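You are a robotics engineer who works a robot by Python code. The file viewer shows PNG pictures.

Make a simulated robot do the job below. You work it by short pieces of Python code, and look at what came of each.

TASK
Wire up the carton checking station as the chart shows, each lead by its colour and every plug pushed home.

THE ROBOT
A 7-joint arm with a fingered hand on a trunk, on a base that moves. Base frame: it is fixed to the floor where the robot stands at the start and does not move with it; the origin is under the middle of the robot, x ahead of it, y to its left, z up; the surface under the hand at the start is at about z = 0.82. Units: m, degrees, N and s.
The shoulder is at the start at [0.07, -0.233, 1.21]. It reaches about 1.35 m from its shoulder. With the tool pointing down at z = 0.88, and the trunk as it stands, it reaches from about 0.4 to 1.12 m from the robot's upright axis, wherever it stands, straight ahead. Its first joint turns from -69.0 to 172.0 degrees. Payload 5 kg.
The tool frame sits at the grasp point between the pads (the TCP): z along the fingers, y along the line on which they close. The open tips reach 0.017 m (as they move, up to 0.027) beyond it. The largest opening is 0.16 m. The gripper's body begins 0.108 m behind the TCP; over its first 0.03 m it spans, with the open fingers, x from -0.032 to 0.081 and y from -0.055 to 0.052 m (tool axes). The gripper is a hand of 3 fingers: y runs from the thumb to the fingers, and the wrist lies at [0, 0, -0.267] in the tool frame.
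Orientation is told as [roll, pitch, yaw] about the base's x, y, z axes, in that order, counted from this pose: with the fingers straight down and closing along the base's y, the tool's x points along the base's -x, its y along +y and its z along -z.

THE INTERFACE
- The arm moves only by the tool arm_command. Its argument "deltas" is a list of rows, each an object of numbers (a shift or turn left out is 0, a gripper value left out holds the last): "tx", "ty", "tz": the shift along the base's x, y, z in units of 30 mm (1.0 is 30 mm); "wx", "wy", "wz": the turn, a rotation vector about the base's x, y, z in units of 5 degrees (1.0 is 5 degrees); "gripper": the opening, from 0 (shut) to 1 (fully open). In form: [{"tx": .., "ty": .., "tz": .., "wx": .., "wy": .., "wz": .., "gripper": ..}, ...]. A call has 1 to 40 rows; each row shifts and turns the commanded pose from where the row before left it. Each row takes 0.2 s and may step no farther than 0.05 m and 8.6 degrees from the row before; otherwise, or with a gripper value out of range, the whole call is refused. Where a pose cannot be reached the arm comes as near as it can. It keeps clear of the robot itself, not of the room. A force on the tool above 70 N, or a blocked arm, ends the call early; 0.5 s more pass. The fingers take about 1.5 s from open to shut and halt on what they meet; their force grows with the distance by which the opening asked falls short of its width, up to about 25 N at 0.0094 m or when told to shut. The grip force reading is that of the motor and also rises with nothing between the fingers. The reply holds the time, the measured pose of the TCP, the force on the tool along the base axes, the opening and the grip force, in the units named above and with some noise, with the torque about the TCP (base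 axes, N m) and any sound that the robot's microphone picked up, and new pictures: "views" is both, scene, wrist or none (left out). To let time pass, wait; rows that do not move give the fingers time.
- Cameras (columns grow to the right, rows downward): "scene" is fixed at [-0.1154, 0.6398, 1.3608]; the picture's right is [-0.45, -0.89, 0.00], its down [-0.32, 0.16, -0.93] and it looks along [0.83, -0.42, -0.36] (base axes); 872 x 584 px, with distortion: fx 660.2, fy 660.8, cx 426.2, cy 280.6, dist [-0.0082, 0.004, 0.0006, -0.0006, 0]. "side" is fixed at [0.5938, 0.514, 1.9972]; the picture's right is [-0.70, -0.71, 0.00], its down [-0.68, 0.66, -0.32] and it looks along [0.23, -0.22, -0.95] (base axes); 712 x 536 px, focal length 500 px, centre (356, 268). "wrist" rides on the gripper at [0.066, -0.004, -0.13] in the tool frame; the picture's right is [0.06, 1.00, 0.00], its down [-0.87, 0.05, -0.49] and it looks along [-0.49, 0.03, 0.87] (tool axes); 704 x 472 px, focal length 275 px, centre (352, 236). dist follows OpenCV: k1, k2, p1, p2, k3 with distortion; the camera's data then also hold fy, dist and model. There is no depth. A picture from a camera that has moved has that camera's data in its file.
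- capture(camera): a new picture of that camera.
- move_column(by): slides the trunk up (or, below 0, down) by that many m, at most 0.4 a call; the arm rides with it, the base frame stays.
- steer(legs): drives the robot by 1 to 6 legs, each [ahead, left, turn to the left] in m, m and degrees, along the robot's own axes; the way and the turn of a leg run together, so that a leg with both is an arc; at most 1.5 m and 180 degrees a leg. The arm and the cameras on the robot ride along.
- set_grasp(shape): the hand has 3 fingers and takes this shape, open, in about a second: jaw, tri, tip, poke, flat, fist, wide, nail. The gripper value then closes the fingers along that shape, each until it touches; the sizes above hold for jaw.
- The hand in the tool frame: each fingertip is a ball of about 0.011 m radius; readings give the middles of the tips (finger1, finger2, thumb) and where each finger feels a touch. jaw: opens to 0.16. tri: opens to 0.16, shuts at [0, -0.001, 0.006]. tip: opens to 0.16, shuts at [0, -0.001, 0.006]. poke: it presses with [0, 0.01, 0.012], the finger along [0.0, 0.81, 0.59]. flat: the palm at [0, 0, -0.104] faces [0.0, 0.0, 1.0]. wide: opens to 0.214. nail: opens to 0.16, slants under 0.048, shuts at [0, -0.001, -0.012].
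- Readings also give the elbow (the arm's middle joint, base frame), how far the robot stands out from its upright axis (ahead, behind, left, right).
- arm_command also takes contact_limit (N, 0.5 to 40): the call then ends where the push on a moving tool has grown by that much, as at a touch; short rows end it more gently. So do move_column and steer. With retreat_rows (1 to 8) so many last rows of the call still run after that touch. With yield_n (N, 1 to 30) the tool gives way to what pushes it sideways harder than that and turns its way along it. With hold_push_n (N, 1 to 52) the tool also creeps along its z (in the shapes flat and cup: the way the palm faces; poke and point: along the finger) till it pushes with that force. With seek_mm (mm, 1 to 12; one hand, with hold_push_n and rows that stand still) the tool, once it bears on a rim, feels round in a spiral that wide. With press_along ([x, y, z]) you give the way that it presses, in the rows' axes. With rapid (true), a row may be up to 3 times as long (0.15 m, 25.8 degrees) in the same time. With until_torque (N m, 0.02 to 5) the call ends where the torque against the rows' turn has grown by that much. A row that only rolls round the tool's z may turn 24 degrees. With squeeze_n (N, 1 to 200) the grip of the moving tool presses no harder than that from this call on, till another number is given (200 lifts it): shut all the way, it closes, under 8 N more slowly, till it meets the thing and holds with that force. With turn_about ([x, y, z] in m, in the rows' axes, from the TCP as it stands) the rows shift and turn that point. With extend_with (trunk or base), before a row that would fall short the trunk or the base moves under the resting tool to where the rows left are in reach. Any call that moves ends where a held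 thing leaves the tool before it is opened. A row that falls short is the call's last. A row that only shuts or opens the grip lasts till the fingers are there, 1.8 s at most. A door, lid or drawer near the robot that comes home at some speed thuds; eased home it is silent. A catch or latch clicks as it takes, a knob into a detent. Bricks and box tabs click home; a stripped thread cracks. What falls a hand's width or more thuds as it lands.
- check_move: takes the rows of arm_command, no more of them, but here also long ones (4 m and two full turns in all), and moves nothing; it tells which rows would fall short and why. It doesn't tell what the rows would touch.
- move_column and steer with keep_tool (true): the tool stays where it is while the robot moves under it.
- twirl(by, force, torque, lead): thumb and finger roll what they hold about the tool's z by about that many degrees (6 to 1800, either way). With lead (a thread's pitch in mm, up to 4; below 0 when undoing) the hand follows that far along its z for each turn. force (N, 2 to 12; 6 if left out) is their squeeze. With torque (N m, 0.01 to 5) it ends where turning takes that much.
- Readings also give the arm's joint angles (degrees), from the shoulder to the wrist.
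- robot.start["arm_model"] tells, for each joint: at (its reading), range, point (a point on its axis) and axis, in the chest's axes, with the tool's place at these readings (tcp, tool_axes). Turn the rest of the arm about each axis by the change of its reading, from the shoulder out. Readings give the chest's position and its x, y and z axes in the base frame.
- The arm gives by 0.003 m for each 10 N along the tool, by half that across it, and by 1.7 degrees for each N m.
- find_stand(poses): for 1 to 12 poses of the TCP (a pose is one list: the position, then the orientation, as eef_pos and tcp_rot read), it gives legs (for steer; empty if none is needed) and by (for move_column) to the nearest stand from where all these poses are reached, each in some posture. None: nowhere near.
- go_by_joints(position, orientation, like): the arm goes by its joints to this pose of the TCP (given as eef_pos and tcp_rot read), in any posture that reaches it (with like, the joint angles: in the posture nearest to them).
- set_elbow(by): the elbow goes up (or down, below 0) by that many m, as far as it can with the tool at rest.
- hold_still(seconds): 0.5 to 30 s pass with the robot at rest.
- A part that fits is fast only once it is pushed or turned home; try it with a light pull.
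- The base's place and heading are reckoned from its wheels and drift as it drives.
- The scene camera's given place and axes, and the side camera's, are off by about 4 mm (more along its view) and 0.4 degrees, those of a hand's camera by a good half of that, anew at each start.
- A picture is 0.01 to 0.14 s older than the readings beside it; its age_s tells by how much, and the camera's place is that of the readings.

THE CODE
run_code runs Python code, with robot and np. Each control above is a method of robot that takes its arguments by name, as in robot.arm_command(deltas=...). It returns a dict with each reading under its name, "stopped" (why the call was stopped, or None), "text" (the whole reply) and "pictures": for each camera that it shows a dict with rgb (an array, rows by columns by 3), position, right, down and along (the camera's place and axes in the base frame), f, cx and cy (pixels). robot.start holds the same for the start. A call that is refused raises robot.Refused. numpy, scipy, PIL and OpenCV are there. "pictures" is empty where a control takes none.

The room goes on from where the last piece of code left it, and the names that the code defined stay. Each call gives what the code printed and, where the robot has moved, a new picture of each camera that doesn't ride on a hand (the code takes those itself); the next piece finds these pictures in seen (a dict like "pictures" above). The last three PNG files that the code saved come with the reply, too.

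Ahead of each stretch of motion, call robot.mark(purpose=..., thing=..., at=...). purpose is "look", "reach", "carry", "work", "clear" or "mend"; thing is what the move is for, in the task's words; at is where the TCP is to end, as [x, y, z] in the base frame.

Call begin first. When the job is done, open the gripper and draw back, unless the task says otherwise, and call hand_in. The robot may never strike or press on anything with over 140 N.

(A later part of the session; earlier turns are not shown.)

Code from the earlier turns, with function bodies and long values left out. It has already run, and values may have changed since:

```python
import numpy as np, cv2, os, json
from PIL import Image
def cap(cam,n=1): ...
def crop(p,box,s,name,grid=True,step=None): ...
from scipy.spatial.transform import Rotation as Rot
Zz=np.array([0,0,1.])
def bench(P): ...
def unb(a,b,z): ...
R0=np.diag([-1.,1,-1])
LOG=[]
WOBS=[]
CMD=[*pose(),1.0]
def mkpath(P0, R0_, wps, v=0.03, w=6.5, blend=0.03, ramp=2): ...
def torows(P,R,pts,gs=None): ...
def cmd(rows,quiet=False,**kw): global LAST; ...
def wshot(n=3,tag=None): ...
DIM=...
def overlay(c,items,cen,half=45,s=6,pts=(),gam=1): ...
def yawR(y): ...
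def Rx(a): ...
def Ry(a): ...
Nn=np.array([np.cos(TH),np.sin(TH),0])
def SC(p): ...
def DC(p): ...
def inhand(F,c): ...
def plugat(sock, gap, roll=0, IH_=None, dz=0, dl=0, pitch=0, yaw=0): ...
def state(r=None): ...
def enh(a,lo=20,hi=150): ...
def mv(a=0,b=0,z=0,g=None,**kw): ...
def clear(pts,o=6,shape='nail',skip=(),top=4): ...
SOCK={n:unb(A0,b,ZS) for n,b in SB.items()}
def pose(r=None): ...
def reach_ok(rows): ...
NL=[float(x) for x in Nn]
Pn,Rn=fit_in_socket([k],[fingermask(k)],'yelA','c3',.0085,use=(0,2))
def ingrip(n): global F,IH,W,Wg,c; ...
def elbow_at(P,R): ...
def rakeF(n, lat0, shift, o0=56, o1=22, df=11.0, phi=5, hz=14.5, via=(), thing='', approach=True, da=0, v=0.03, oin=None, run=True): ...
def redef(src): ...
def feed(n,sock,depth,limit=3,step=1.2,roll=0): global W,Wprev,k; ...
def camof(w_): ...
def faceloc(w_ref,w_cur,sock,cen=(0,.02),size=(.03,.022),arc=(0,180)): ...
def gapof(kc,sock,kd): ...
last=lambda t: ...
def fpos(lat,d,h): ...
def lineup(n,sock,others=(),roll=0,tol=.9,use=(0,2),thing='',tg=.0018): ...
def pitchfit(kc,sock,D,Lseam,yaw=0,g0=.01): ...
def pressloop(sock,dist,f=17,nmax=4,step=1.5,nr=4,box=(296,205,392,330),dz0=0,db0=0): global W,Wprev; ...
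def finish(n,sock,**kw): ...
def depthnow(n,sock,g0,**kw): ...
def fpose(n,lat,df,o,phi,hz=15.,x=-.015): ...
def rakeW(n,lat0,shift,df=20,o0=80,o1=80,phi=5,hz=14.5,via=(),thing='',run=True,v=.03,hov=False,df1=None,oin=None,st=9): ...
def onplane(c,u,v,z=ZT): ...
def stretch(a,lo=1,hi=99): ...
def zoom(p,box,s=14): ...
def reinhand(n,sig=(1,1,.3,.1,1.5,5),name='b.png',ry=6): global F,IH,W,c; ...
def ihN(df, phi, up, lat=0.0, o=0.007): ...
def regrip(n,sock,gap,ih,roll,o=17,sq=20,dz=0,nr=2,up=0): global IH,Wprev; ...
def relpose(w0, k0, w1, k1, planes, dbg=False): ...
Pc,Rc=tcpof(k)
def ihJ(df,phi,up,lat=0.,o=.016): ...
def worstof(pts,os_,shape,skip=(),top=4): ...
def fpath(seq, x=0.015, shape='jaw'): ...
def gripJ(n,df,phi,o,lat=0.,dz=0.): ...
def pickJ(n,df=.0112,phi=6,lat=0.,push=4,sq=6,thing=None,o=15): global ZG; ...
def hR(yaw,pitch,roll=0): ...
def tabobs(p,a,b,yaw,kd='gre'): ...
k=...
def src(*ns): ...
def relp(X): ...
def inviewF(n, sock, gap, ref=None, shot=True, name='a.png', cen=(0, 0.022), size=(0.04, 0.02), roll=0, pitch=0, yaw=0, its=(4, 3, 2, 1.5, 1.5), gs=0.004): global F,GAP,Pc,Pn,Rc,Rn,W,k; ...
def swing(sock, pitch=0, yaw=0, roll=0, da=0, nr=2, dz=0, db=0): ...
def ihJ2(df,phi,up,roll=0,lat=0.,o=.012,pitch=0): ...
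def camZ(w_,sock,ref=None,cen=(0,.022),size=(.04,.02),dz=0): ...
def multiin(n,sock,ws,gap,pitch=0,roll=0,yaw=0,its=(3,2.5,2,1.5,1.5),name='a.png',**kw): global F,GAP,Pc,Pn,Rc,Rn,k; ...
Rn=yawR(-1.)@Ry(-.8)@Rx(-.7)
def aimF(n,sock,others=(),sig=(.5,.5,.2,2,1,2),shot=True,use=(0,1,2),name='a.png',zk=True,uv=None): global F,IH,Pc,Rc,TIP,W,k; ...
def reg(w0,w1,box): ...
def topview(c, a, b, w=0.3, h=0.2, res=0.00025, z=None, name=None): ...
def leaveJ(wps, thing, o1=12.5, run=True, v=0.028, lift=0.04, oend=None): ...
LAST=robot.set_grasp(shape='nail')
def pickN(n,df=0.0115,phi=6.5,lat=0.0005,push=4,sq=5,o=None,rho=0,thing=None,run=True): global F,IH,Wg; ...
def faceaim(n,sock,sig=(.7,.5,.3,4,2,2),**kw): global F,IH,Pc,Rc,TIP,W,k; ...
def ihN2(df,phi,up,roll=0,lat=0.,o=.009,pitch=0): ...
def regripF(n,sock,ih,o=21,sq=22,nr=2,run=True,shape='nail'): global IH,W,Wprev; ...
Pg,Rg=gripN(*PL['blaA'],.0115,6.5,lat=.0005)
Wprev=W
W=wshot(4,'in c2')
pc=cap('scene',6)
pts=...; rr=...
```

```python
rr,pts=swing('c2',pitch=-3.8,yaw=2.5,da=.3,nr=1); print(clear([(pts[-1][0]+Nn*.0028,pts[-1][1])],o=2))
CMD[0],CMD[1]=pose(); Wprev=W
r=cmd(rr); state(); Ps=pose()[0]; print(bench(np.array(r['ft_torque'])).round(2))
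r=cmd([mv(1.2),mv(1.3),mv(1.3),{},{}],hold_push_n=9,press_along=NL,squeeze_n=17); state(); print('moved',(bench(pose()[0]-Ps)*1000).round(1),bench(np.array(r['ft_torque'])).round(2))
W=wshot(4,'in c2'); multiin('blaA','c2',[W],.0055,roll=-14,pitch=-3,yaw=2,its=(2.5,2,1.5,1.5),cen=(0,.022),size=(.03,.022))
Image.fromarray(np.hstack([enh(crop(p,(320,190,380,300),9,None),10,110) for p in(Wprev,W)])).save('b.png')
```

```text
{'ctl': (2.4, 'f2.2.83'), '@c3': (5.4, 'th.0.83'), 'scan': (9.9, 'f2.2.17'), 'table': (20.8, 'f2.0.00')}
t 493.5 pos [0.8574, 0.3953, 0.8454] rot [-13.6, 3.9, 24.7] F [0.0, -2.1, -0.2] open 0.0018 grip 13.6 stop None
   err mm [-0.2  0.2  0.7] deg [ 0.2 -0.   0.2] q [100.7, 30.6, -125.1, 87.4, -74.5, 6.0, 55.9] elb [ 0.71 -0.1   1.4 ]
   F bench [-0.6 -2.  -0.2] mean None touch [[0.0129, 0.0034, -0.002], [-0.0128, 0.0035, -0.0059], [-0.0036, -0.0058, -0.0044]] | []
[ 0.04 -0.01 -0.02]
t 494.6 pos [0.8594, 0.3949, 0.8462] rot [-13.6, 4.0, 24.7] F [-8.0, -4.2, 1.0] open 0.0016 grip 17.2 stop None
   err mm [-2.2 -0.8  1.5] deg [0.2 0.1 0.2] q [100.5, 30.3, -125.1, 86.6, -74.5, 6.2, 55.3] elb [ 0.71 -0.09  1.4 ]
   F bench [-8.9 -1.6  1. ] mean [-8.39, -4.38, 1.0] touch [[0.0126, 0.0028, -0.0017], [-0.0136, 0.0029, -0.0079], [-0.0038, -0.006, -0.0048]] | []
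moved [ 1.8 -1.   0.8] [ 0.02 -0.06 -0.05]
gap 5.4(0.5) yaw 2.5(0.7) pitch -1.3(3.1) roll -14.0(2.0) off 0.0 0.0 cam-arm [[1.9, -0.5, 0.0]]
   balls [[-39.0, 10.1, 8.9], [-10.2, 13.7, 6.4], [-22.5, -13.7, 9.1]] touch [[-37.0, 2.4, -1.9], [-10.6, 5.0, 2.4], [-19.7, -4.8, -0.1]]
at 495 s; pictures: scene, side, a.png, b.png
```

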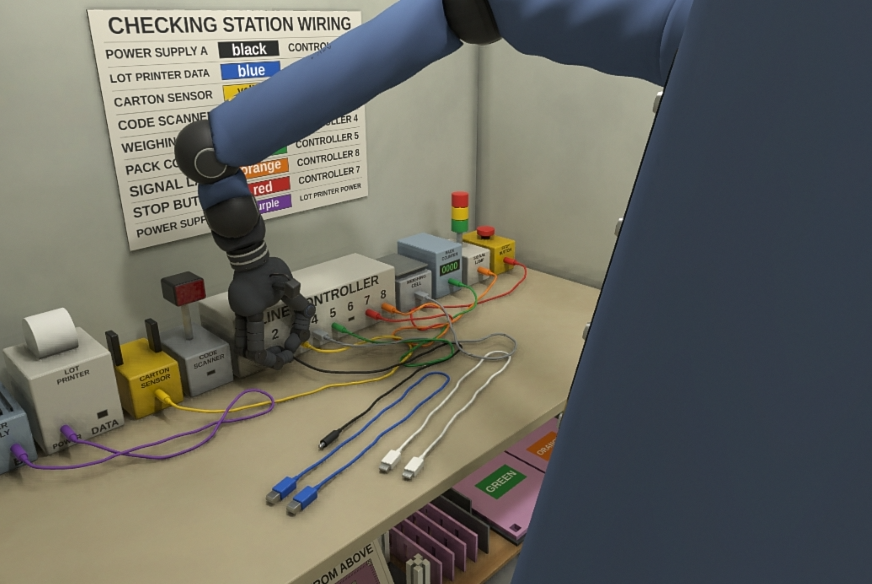

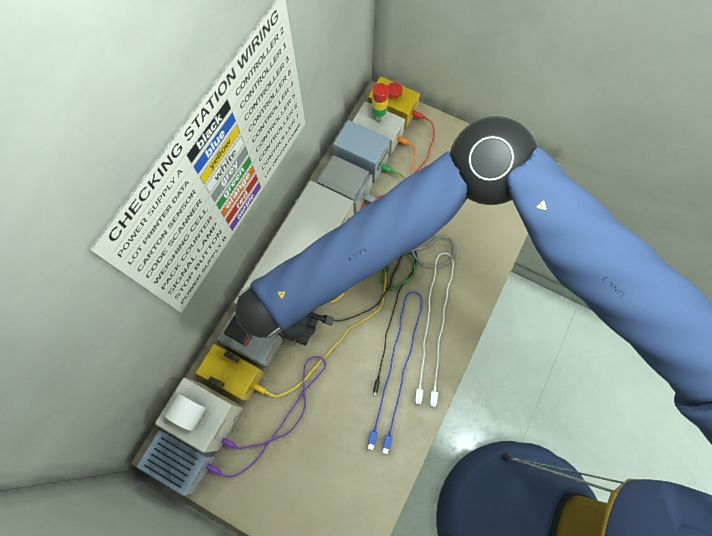

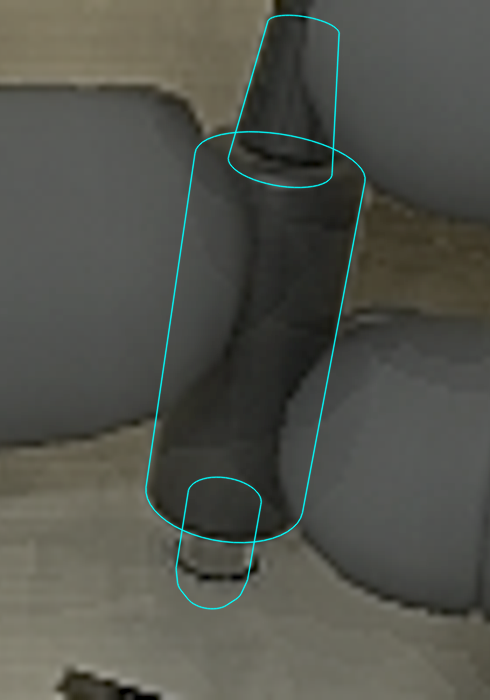

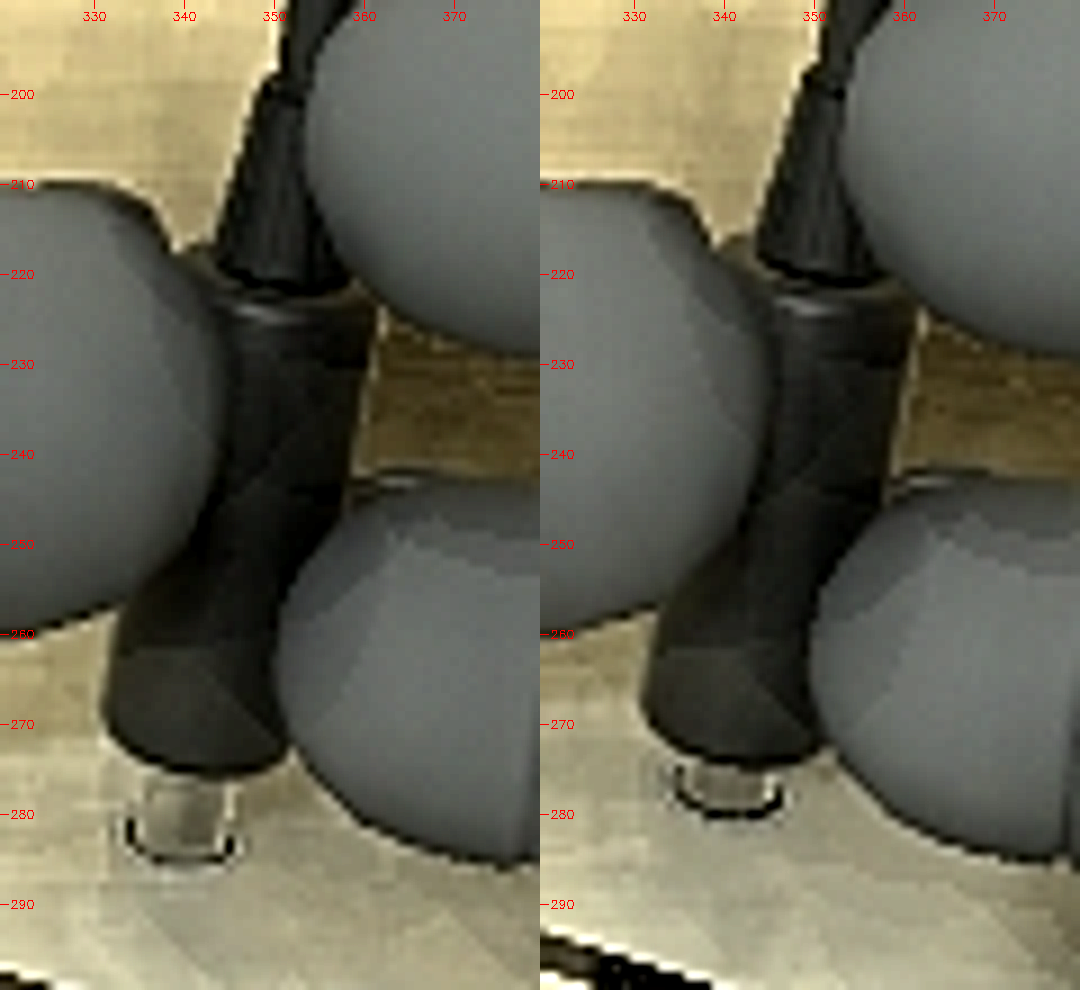

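```python
for up in (0,1.5,3):
  for ro in (0,3,6,9):
    ih=ihJ2(.012,6,up/1000,roll=0,o=.006); P,R=plugat('psA',0,roll=ro,IH_=ih)
    print(up,ro,clear([(P,R)],o=5,shape='jaw',top=3),clear([(P,R)],o=12,shape='jaw',top=2))
ih=ihJ2(.012,6,.0015,o=.006)
for ro in (0,-4,-8):
    P,R=plugat('c2',.0054,roll=ro,IH_=ih); print(ro,clear([(P,R)],o=18,shape='jaw',top=3))
print([ (i,w_['tag']) for i,w_ in enumerate(WOBS) if w_['tag'] and 'ps' in w_['tag']])
topview(DC(cap('side',6)),.9,.55,.2,.25,.00025,name='a.png')
w_=[w_ for w_ in WOBS if w_['tag'] and 'psB' in w_['tag']]
if w_: Image.fromarray(w_[0]['rgb']).resize((1408,944),Image.LANCZOS).save('b.png')
```

```text
0 0 {'wallL': (-2.1, 'f2.2.00'), 'ps': (1.4, 'f2.0.00'), '@psB': (4.0, 'th.0.50')} {'wallL': (-5.1, 'f2.2.00'), 'ps': (1.8, 'f2.0.00')}
0 3 {'wallL': (0.9, 'f2.2.00'), 'ps': (1.4, 'f2.0.00'), '@psB': (2.8, 'th.0.67')} {'wallL': (-2.0, 'f2.2.00'), '@psB': (0.6, 'th.0.50')}
0 6 {'ps': (1.4, 'f2.0.00'), '@psB': (1.4, 'th.0.67'), 'wallL': (4.1, 'f2.2.00')} {'@psB': (-0.6, 'th.0.50'), 'wallL': (1.2, 'f2.2.00')}
0 9 {'@psB': (0.1, 'th.0.67'), 'ps': (1.4, 'f2.0.00'), 'wallL': (7.4, 'f2.2.00')} {'@psB': (-2.0, 'th.0.67'), 'ps': (1.8, 'f2.0.00')}
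1.5 0 {'wallL': (-2.1, 'f2.2.00'), 'ps': (1.4, 'f2.0.00'), '@psB': (4.8, 'th.0.50')} {'wallL': (-5.1, 'f2.2.00'), 'ps': (1.8, 'f2.0.00')}
1.5 3 {'wallL': (1.0, 'f2.2.00'), 'ps': (1.4, 'f2.0.00'), '@psB': (3.6, 'th.0.50')} {'wallL': (-1.9, 'f2.2.00'), '@psB': (1.4, 'th.0.50')}
1.5 6 {'ps': (1.4, 'f2.0.00'), '@psB': (2.3, 'th.0.67'), 'wallL': (4.2, 'f2.2.00')} {'@psB': (0.1, 'th.0.50'), 'wallL': (1.3, 'f2.2.00')}
1.5 9 {'@psB': (0.8, 'th.0.67'), 'ps': (1.4, 'f2.0.00'), 'wallL': (7.6, 'f2.2.00')} {'@psB': (-1.1, 'th.0.50'), 'ps': (1.8, 'f2.0.00')}
3 0 {'wallL': (-2.1, 'f2.2.00'), 'ps': (1.4, 'f2.0.00'), '@psB': (5.7, 'th.0.50')} {'wallL': (-5.1, 'f2.2.00'), 'ps': (1.8, 'f2.0.00')}
3 3 {'wallL': (1.1, 'f2.2.00'), 'ps': (1.4, 'f2.0.00'), '@psB': (4.4, 'th.0.50')} {'wallL': (-1.9, 'f2.2.00'), 'ps': (1.8, 'f2.0.00')}
3 6 {'ps': (1.4, 'f2.0.00'), '@psB': (3.2, 'th.0.50'), 'wallL': (4.4, 'f2.2.00')} {'@psB': (0.9, 'th.0.50'), 'wallL': (1.5, 'f2.2.00')}
3 9 {'ps': (1.4, 'f2.0.00'), '@psB': (1.7, 'th.0.67'), 'wallL': (7.8, 'f2.2.00')} {'@psB': (-0.4, 'th.0.50'), 'ps': (1.8, 'f2.0.00')}
0 {'@c3': (0.0, 'th.0.33'), 'ctl': (7.5, 'f2.0.00'), 'table': (21.9, 'f1.0.00')}
-4 {'@c3': (1.2, 'th.0.17'), 'ctl': (7.5, 'f2.0.00'), 'table': (20.5, 'f2.0.00')}
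-8 {'@c3': (2.3, 'th.0.00'), 'ctl': (7.5, 'f2.0.00'), 'scan': (18.6, 'f2.2.00')}
[(40, 'aim psB'), (41, 'aim psB'), (42, 'psB in1'), (43, 'psB in1b'), (44, 'psB in2'), (45, 'psB in3')]
at 495 s; pictures: a.png, b.png
```

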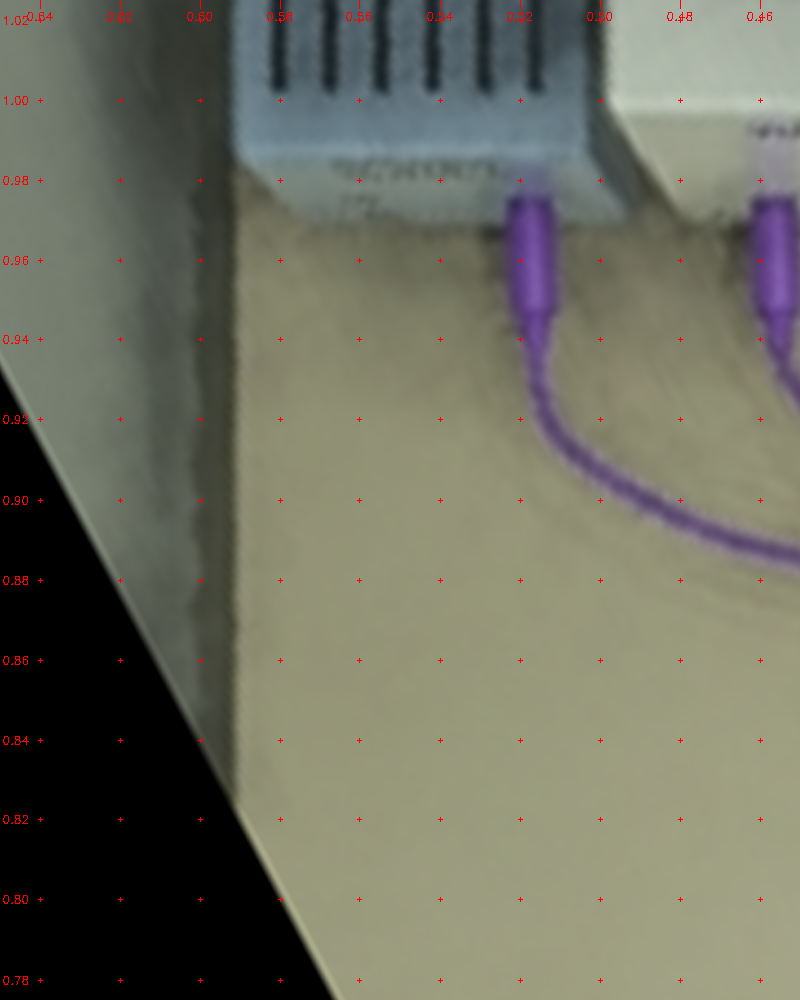

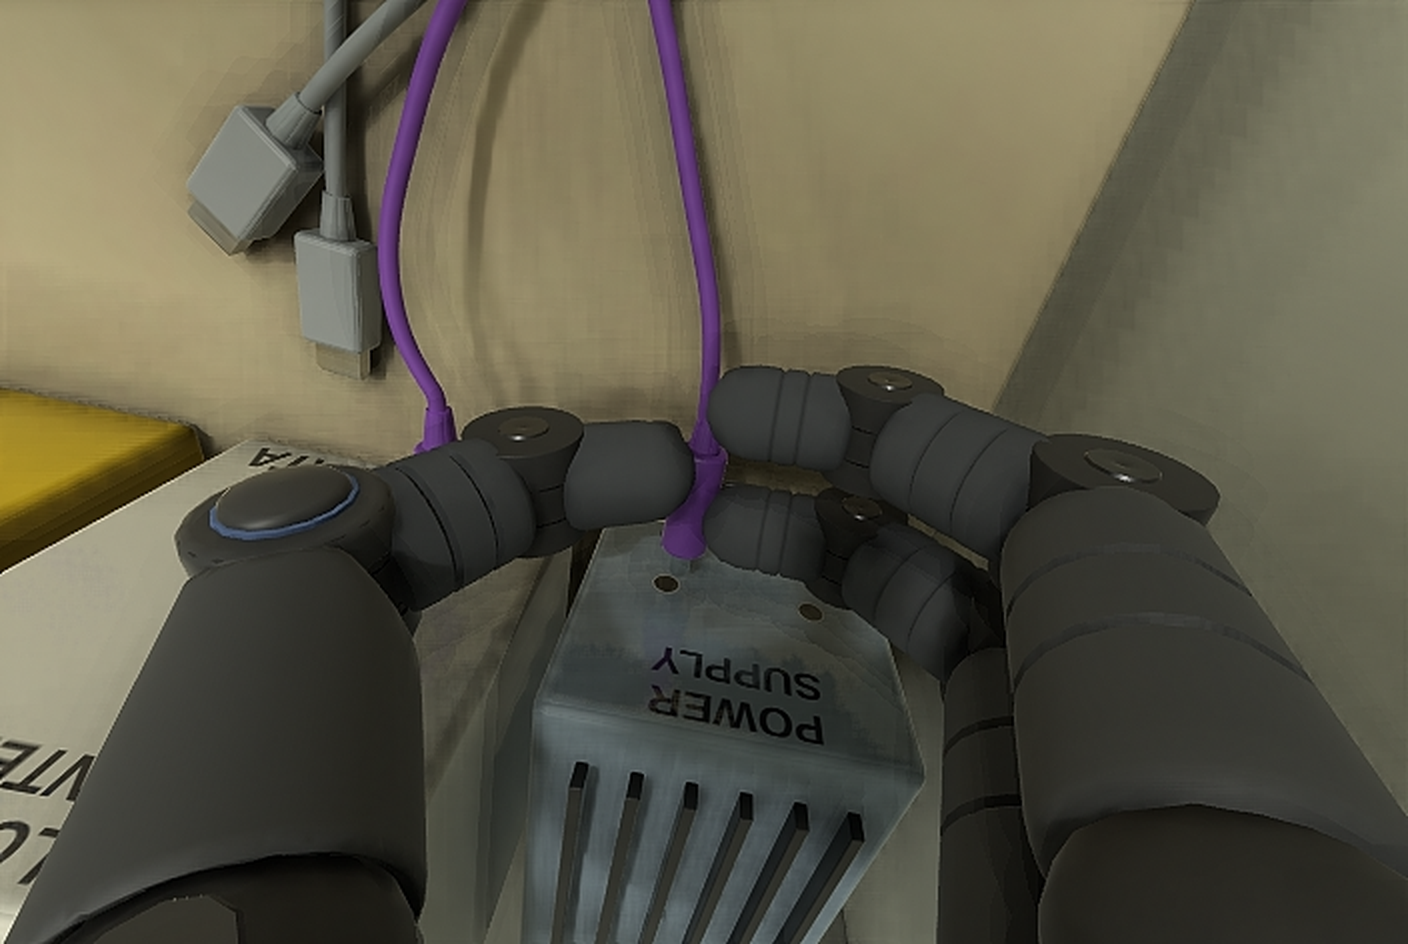

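```python
def tojaw(n,sock,ih,roll,o=18,oj=18,thing='',up=.046,hov=.02,run=True,**kw):
    # let the plug rest in the socket, rise, take the jaw shape, come back over it
    global LAST,Wprev,W,Pg,Rg
    Fv=np.array(LAST['wrist_force'],float); cF=.00024*Fv*(np.abs(Fv)>1.5)
    Rg=yawR(0)@Rx(roll)@ih[1].T; Pg=SOCK[sock]-Nn*GAP-Rg@ih[0]; u=-Rc[:,2]; u=u-Nn*(u@Nn); ug=-Rg[:,2]
    Ph=Pg+ug*up-Nn*.005; P1=Pc-Nn*.0008
    pts=mkpath(P1,Rc,[(P1+u*.018-Nn*.002,Rot.from_rotvec(Rot.from_matrix(Rg@Rc.T).as_rotvec()*.3).as_matrix()@Rc),(Ph,Rg)],v=.016,w=6,blend=.01)
    print('rise',worstof(pts,[o]*len(pts),'nail'),'open',clear([(Ph,Rg)],o=160,shape='jaw',top=2),clear([(Ph,Rg)],o=90,shape='jaw',top=2),'grip',clear([(Pg,Rg)],o=oj,shape='jaw',top=2))
    rr=torows(Pc-cF,Rc,[(Pc,Rc),(P1,Rc),(P1,Rc)]+pts); rr[1]['gripper']=o/160; CMD[0],CMD[1]=pose()
    if not reach_ok(rr): raise RuntimeError('reach')
    if not run: return
    robot.mark(purpose='clear',thing=thing+' resting in the socket, to change to the narrow jaw grip',at=Ph.tolist())
    r=cmd(rr[:3],quiet=True); state(); print(r['opening']); W=wshot(4,'rest '+sock)
    r=cmd(rr[3:]); state()
    LAST=robot.set_grasp(shape='jaw'); CMD[0],CMD[1]=pose()
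    robot.mark(purpose='reach',thing=thing,at=Pg.tolist())
    rr=torows(Ph,Rg,[(Ph,Rg)]+[(Ph+(Pg+ug*hov-Ph)*f,Rg) for f in(.3,.7,1)]); rr[0]={'gripper':oj/160}
    r=cmd(rr,squeeze_n=16); state(); print(r['fingertips'])
    Wprev=W; W=wshot(4,'over '+sock); multiin(n,sock,[Wprev,W],GAP,**kw)
ihb=ihJ2(.0125,6,.0008,o=.006)
tojaw('blaA','c2',ihb,-8,o=18,oj=18,thing='black plug',run=False)
tojaw('blaA','c2',ihb,-8,o=18,oj=18,thing='black plug',pitch=-2,yaw=1,its=(2.5,2,1.5,1.5),cen=(0,.022),size=(.03,.022))
```

```text
rise {'ctl': (5.7, 'f2.2.67', 0), '@c3': (8.6, 'th.0.50', 0), 'scan': (10.6, 'f2.2.00', 0), 'table': (25.7, 'f2.0.00', 0)} open {'ctl': (15.2, 'th.0.50'), 'scan': (20.1, 'f2.0.33')} {'ctl': (16.8, 'f2.0.00'), 'scan': (21.9, 'f2.0.33')} grip {'@c3': (2.1, 'th.0.17'), 'ctl': (8.1, 'f2.0.00')}
rise {'ctl': (5.7, 'f2.2.67', 0), '@c3': (8.6, 'th.0.50', 0), 'scan': (10.6, 'f2.2.00', 0), 'table': (25.7, 'f2.0.00', 0)} open {'ctl': (15.2, 'th.0.50'), 'scan': (20.1, 'f2.0.33')} {'ctl': (16.8, 'f2.0.00'), 'scan': (21.9, 'f2.0.33')} grip {'@c3': (2.1, 'th.0.17'), 'ctl': (8.1, 'f2.0.00')}
   F bench [-0.1  0.6  0.2] mean None touch None | []
0.0168
t 497.8 pos [0.8521, 0.4011, 0.9027] rot [-8.4, 1.0, 23.8] F [0.2, 0.0, -0.7] open 0.0168 grip 0.0 stop None
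   err mm [ 3.8  0.4 -1.2] deg [-0.4 -0.   0.1] q [104.8, 35.3, -122.1, 92.9, -73.8, 6.9, 57.6] elb [ 0.69 -0.14  1.43]
   F bench [ 0.2 -0.1 -0.7] mean None touch None | []
t 502.5 pos [0.8574, 0.3995, 0.876] rot [-8.4, 1.1, 23.9] F [0.3, 0.5, 0.3] open 0.0187 grip 0.0 stop None
   err mm [-0.3  0.3 -1.1] deg [-0.1 -0.   0. ] q [102.8, 35.0, -122.3, 91.1, -72.6, 6.0, 56.6] elb [ 0.69 -0.14  1.41]
   F bench [0.4 0.4 0.3] mean None touch None | []
[[0.0144, 0.0208, 0.0058], [-0.0145, 0.0201, 0.0065], [-0.0004, -0.0209, 0.0041]]
gap 4.7(0.2) yaw 2.0(0.3) pitch -6.3(1.7) roll 4.4(1.6) off -0.0 -0.1 cam-arm [[1.9, -0.5, 0.0], [2.4, -1.8, 0.0]]
   balls [[-40.3, 19.5, 5.8], [-11.7, 22.8, -0.1], [-20.6, -17.2, 15.9]] touch None
   balls [[-38.7, 23.4, 19.2], [-10.1, 24.4, 14.8], [-20.1, -15.8, 27.8]] touch None
at 503 s; pictures: scene, side, a.png
```

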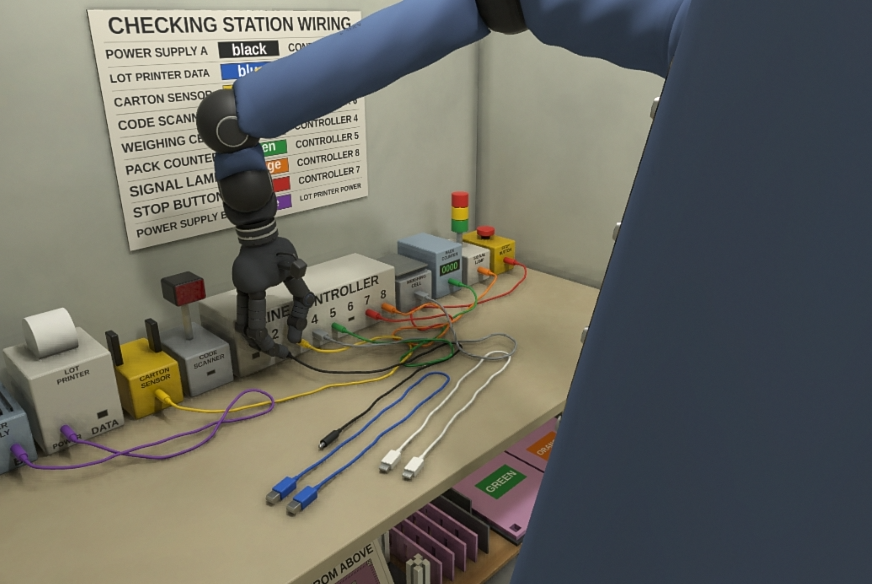

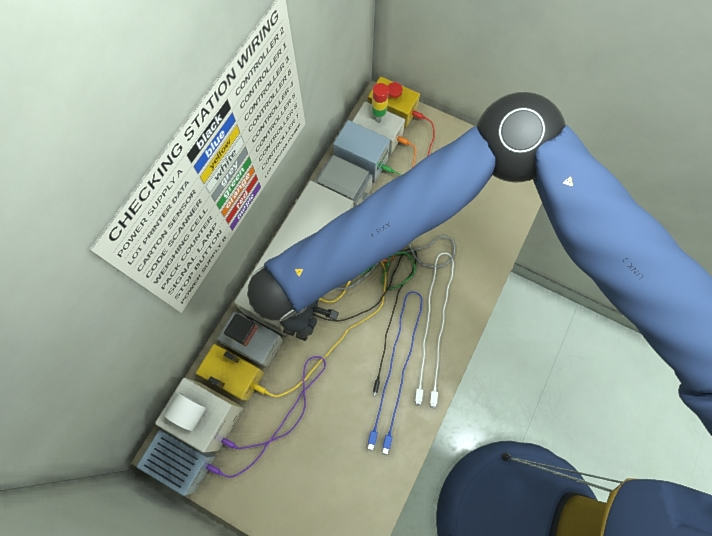

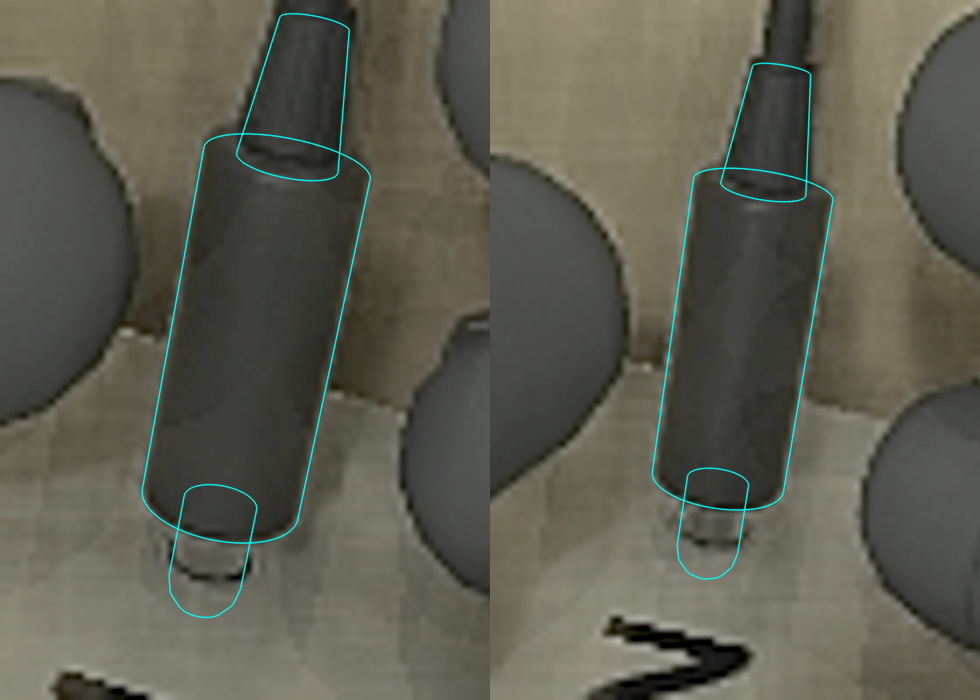

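```python
pc=cap('scene',10); cs=SC(pc); D=DIM['bla']; print(D)
def at(p,g=.005,y=1.5): R_=yawR(y)@Ry(p); return SOCK['c2']-R_[:,0]*g,R_,D
ims=[overlay(cs,[at(p)] if p is not None else [],SOCK['c2']-Nn*.03,24,14,gam=.6) for p in(None,)]+[overlay(cs,[at(0),at(-8),(SOCK['c3'],yawR(0),DIM['yel'])],SOCK['c2']-Nn*.03,24,14,gam=.6)]
Image.fromarray(np.hstack(ims)).save('b.png')
Image.fromarray(np.hstack([enh(crop(p,(320,175,380,295),9,None),10,110) for p in(Wprev,W)])).save('a.png')
```

```text
{'k': 'r', 'L': 0.027, 'w': 0.0118, 'pl': 0.0095, 'pw': 0.0055, 'bl': 0.01, 'b0': 0.0072, 'b1': 0.0048}
at 503 s; pictures: b.png, a.png
```

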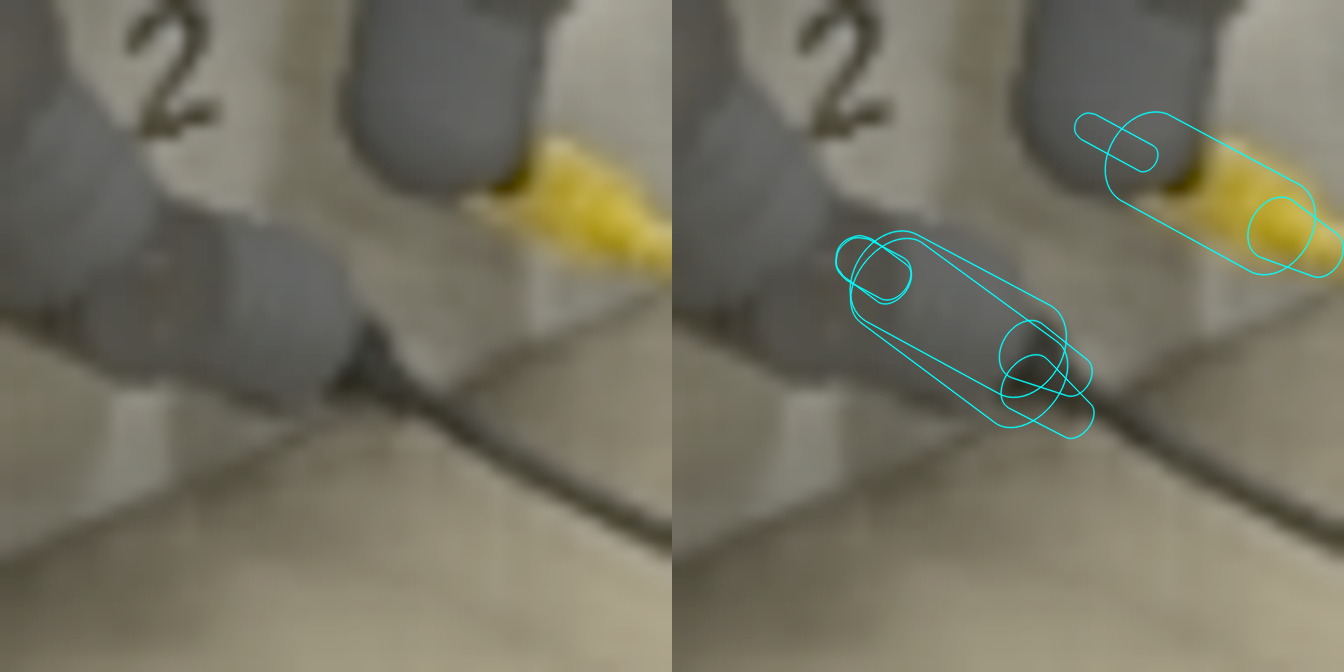

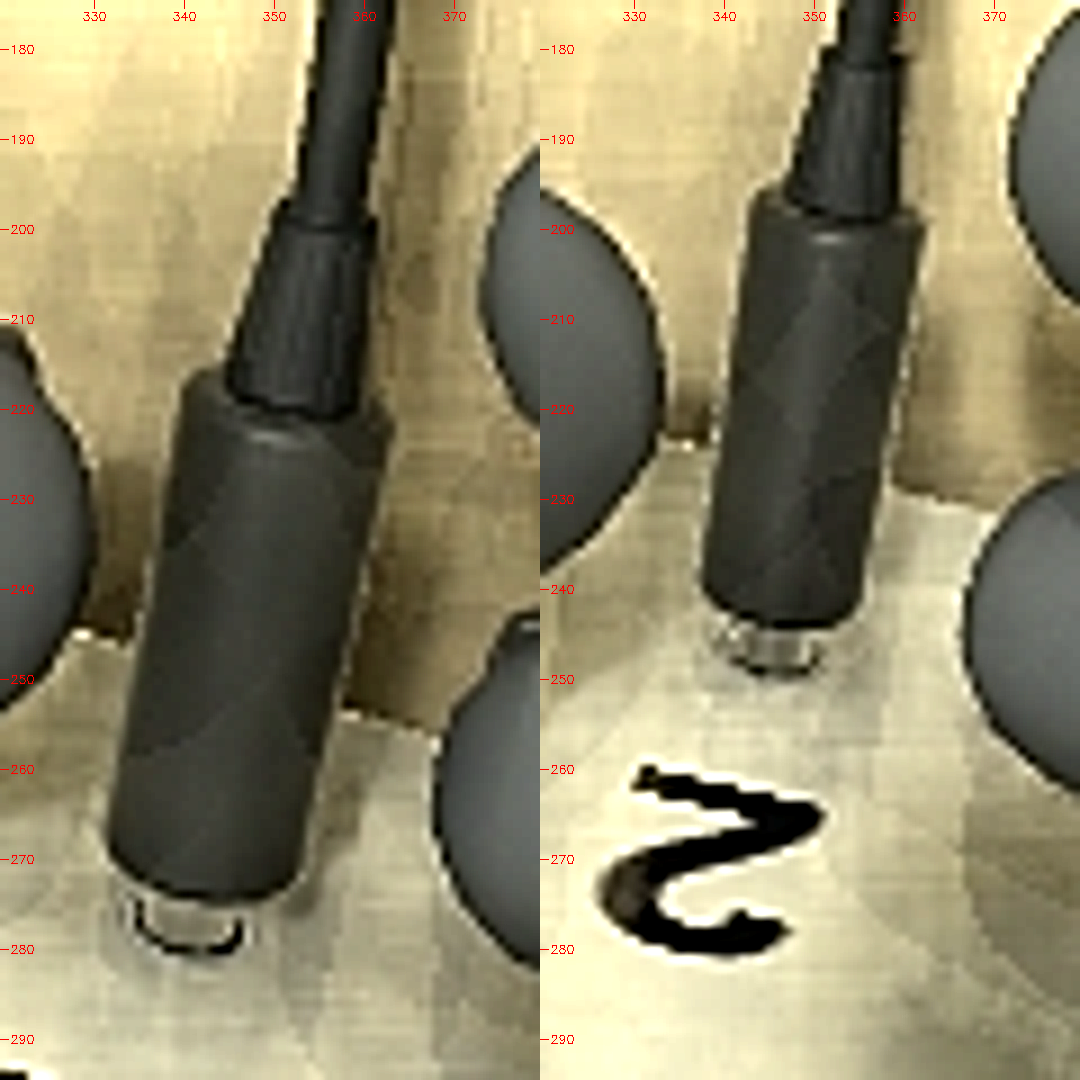

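```python
Rq=yawR(1.8)@Ry(-6)@Rx(-8); Pq=SOCK['c2']-Rq[:,0]*.0049
Rg=Rq@ihb[1].T; Pg=Pq-Rg@ihb[0]; print((bench(Pg-Pc)*1000).round(1),clear([(Pg,Rg)],o=18,shape='jaw'))
w_=Rot.from_matrix(Rg@Rc.T).as_rotvec()
pts=[(Pc+(Pg-Pc)*f,Rot.from_rotvec(w_*g_).as_matrix()@Rc) for f,g_ in((.2,.4),(.55,.8),(.85,1),(1,1))]
rr=torows(Pc,Rc,pts); CMD[0],CMD[1]=pose()
r=cmd(rr); state()
Wprev=W; W=wshot(4,'in c2'); multiin('blaA','c2',[Wprev,W],.0048,pitch=-6,yaw=2,roll=-8,its=(2,1.5,1.5),cen=(0,.022),size=(.03,.022))
```

```text
[ -1.8  -3.  -20.9] {'@c3': (0.0, 'th.0.17'), 'ctl': (7.8, 'f2.0.00'), 'table': (13.8, 'f1.0.00'), 'scan': (23.7, 'f2.2.00')}
t 503.7 pos [0.8568, 0.3951, 0.856] rot [-8.2, -5.0, 25.1] F [-1.1, -0.7, -0.3] open 0.0187 grip 0.1 stop None
   err mm [-0.1 -1.   0.9] deg [ 0.3  0.3 -0.4] q [102.0, 37.4, -123.3, 96.0, -67.7, -2.1, 58.8] elb [ 0.69 -0.16  1.4 ]
   F bench [-1.3 -0.3 -0.3] mean None touch None | []
gap 4.4(0.3) yaw 1.8(0.3) pitch -9.0(1.9) roll -7.5(2.0) off -0.1 -0.1 cam-arm [[2.4, -1.8, 0.0], [1.9, -1.0, 0.0]]
   balls [[-38.1, 18.6, 25.7], [-9.8, 20.7, 20.2], [-19.1, -21.4, 25.0]] touch None
   balls [[-43.4, 18.0, 4.5], [-14.7, 20.3, 2.2], [-24.3, -21.9, 5.3]] touch None
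at 504 s; pictures: scene, side, a.png
```

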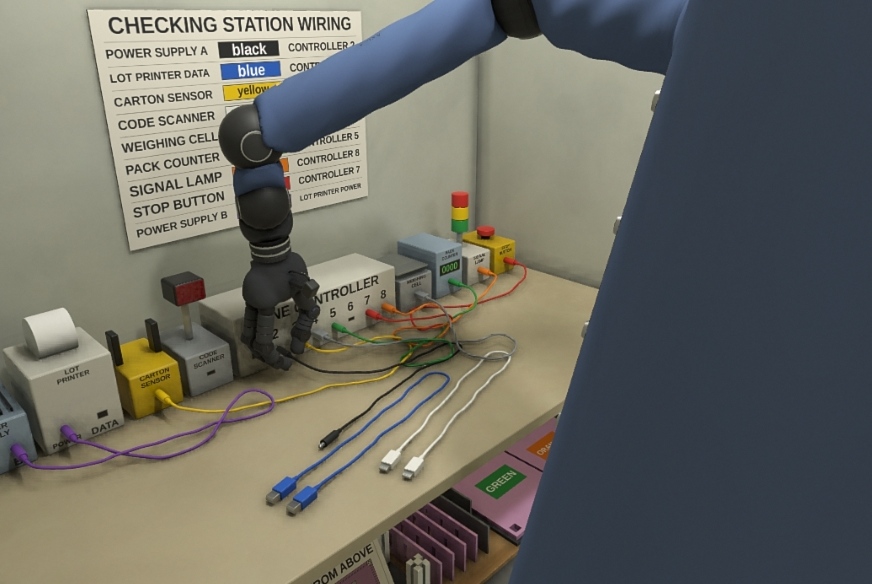

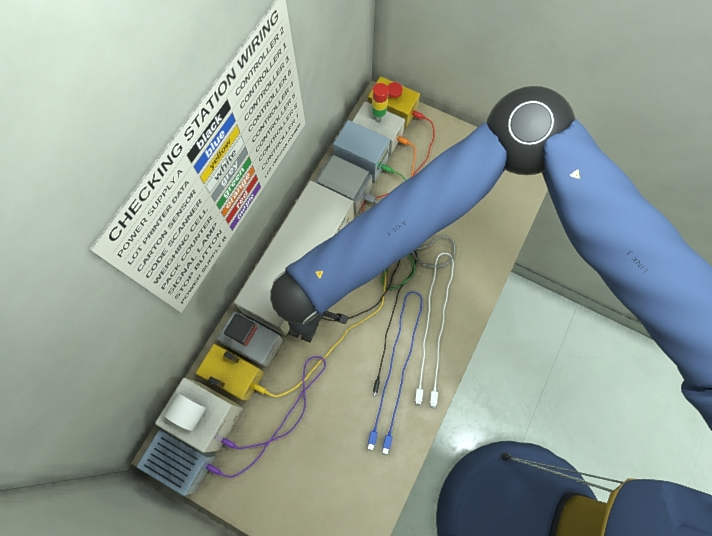

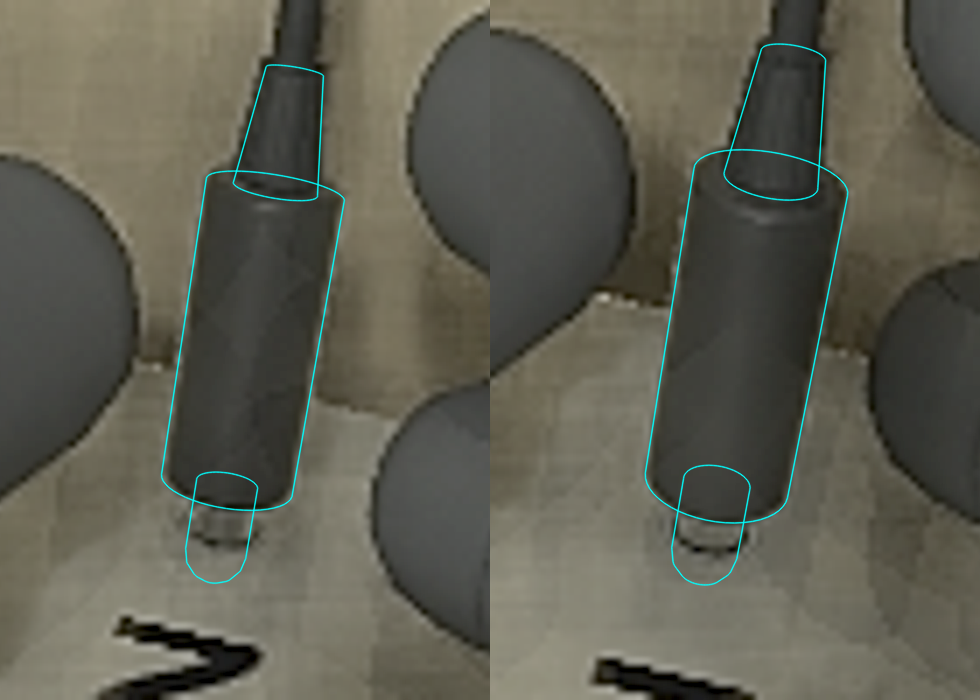

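```python
CMD[0],CMD[1]=pose()
r=cmd([mv(1.0,.5,-.9,g=14.5),mv(1.2,0,-1.1),{},dict(gripper=0),{}],squeeze_n=14); state(); print(r['fingertips'])
Wprev=W; W=wshot(4,'in c2'); multiin('blaA','c2',[W],.0046,pitch=-7,yaw=2,roll=-8,its=(2,1.5,1.5),cen=(0,.022),size=(.03,.022))
Image.fromarray(np.hstack([enh(crop(p,(320,175,380,295),9,None),10,110) for p in(Wprev,W)])).save('b.png')
```

```text
t 505.5 pos [0.859, 0.3969, 0.855] rot [-8.1, -5.0, 25.0] F [-0.1, -1.7, -0.8] open 0.0118 grip 13.9 stop None
   err mm [0.4 0.5 1. ] deg [ 0.1  0.  -0.1] q [101.8, 37.2, -123.2, 95.6, -67.6, -2.0, 58.6] elb [ 0.69 -0.16  1.4 ]
   F bench [-0.6 -1.6 -0.8] mean [-0.19, -0.72, -0.04] touch [[0.0134, 0.0055, 0.0039], [-0.0143, 0.0039, 0.0051], [-0.0005, -0.0048, 0.0039]] | []
[[0.0146, 0.0148, 0.0052], [-0.0147, 0.0142, 0.0052], [0.0003, -0.0138, 0.003]]
gap 4.8(0.5) yaw -1.1(0.3) pitch -5.9(3.1) roll -8.2(2.0) off 0.4 0.0 cam-arm [[1.1, -1.0, 0.0]]
   balls [[-41.5, 10.8, 1.3], [-12.4, 14.5, 1.5], [-23.2, -15.4, 3.2]] touch [[-38.9, 1.8, 2.4], [-11.3, 4.2, 1.4], [-23.7, -6.4, 2.4]]
at 506 s; pictures: scene, side, a.png, b.png
```

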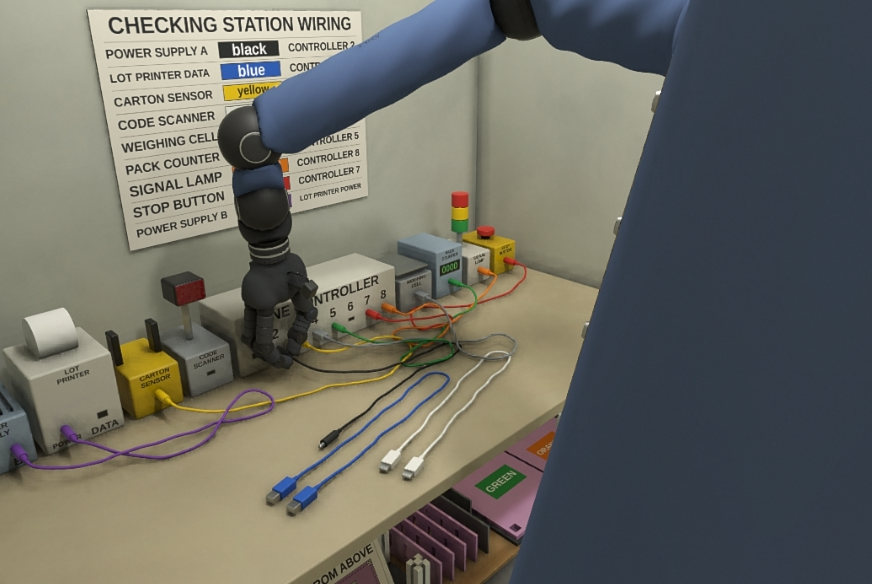

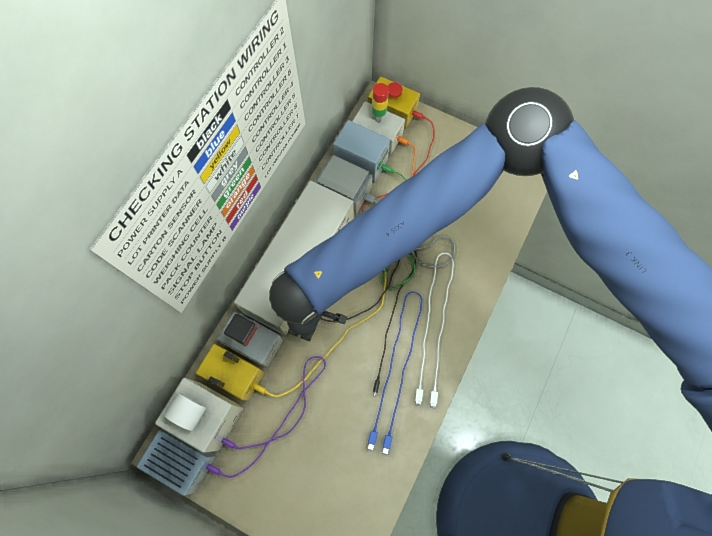

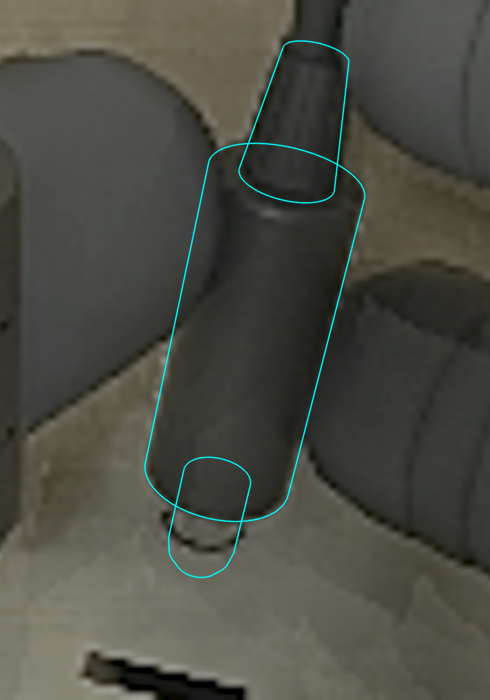

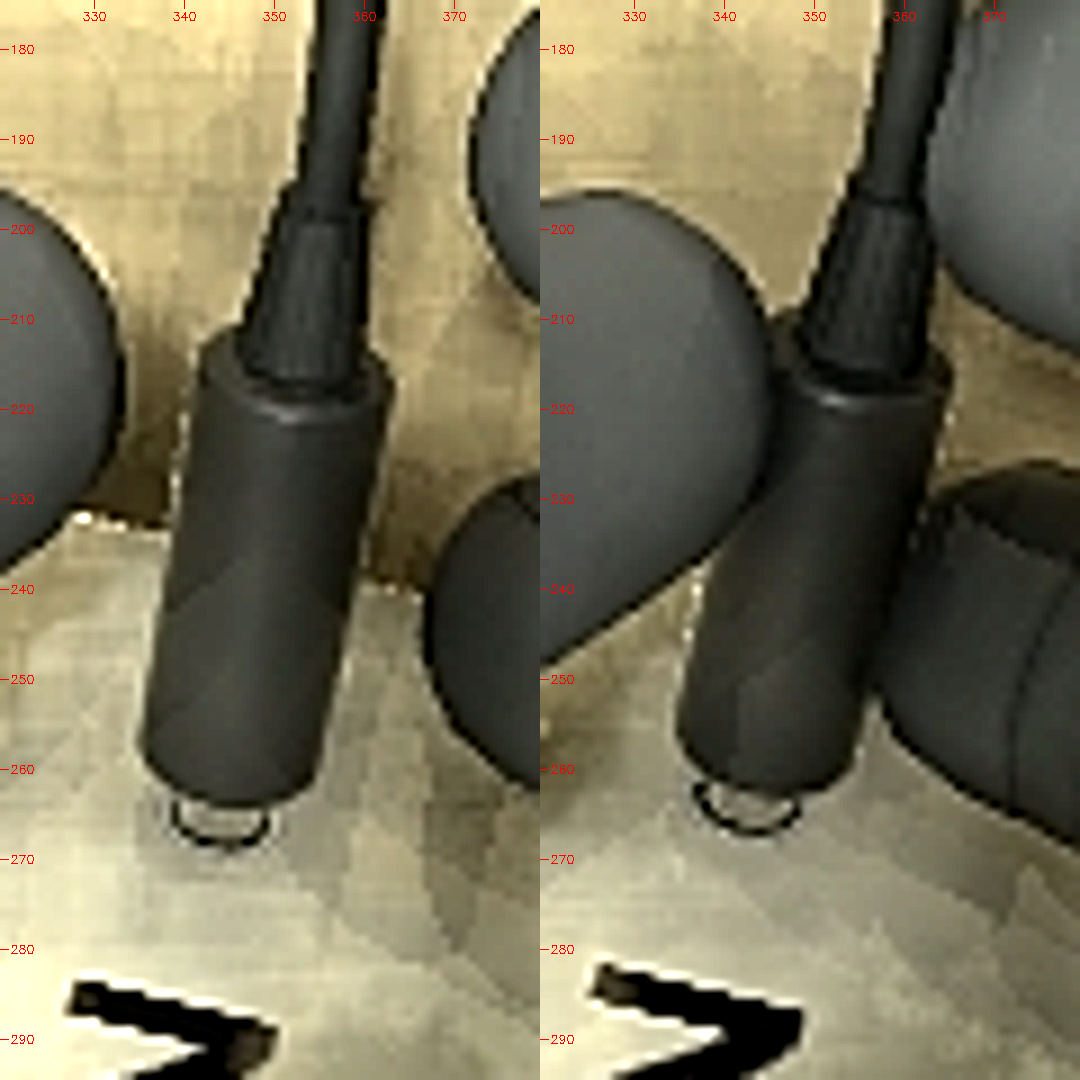

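```python
IH=inhand(dict(P=Pn,R=Rn),k); IHg=IH; Wg=W; print((IH[0]*1000).round(1),Rot.from_matrix(R0@IH[1]).as_euler('ZYX',degrees=True).round(1))
P,R=pose(); CMD[0],CMD[1]=P,R; u=yawR(0)@Ry(-4.5)[:,0]
for ro in(4,5.5,7): print(ro,clear([plugat('psA',0,roll=ro)],o=5.5,shape='jaw'))
P1,R1=plugat('psA',.0095+.012,roll=5.5,dz=.012,dl=-.004)
Rm=Rot.from_matrix([R,R1]).mean([.1,.9]).as_matrix(); Pm=unb(.895,.44,.897)
Pb=P-u*.010
pts=[(P-u*d,R) for d in(.002,.0055,.010)]+mkpath(Pb,R,[(P-Nn*.022+Zz*.012,R),(unb(.895,.16,.9),Rot.from_matrix([R,R1]).mean([.7,.3]).as_matrix()),(Pm,Rm)],v=.028,w=6.5,blend=.02,ramp=2)
rr=torows(P,R,pts); print(len(rr),worstof(pts[3:],[6]*len(pts),'jaw'),reach_ok(rr+torows(Pm,Rm,mkpath(Pm,Rm,[(P1,R1),plugat('psA',0,roll=5.5)]))))
robot.mark(purpose='carry',thing='black plug to power supply A',at=P1.tolist())
r=cmd(rr,squeeze_n=14); state(); print(r['fingertips'])
W=wshot(3,'carry'); Image.fromarray(np.hstack([enh(crop(p,(320,175,380,295),7,None),10,110) for p in(Wg,W)])).save('b.png')
topview(DC(cap('side',6)),.80,.15,.8,.4,.0006,name='a.png')
```

```text
[-24.8  -1.9   6.5] [-8.3  0.3 -0.9]
4 {'@psB': (1.4, 'th.0.67'), 'ps': (1.5, 'f2.0.00'), 'wallL': (3.3, 'f2.2.00'), 'pr': (10.6, 'th.2.00')}
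5.5 {'@psB': (0.7, 'th.0.67'), 'ps': (1.5, 'f2.0.00'), 'wallL': (4.9, 'f2.2.00'), 'pr': (9.7, 'th.2.00')}
7 {'@psB': (-0.1, 'th.0.67'), 'ps': (1.5, 'f2.0.00'), 'wallL': (6.5, 'f2.2.00'), 'pr': (8.8, 'th.2.00')}
18 {'@c3': (12.9, 'th.0.17', 0), 'table': (20.5, 'f1.0.00', 0), 'ctl': (23.1, 'f2.0.00', 0), '@prP': (34.8, 'f2.0.00', 14)} True
t 509.5 pos [0.7191, 0.6914, 0.8965] rot [4.6, -1.8, 26.1] F [-0.1, 0.3, -0.5] open 0.0111 grip 13.8 stop None
   err mm [-0.4  1.6 -0.5] deg [-0.1 -0.3  0.2] q [98.5, 18.0, -111.6, 89.2, -66.1, 7.6, 71.8] elb [0.74 0.03 1.39]
   F bench [-0.   0.3 -0.5] mean None touch [[0.0125, 0.0059, 0.0045], [-0.014, 0.0057, 0.0044], [-0.0009, -0.0057, 0.0042]] | []
[[0.0146, 0.0148, 0.0052], [-0.0147, 0.0142, 0.0052], [0.0003, -0.0138, 0.003]]
at 510 s; pictures: scene, side, b.png, a.png
```

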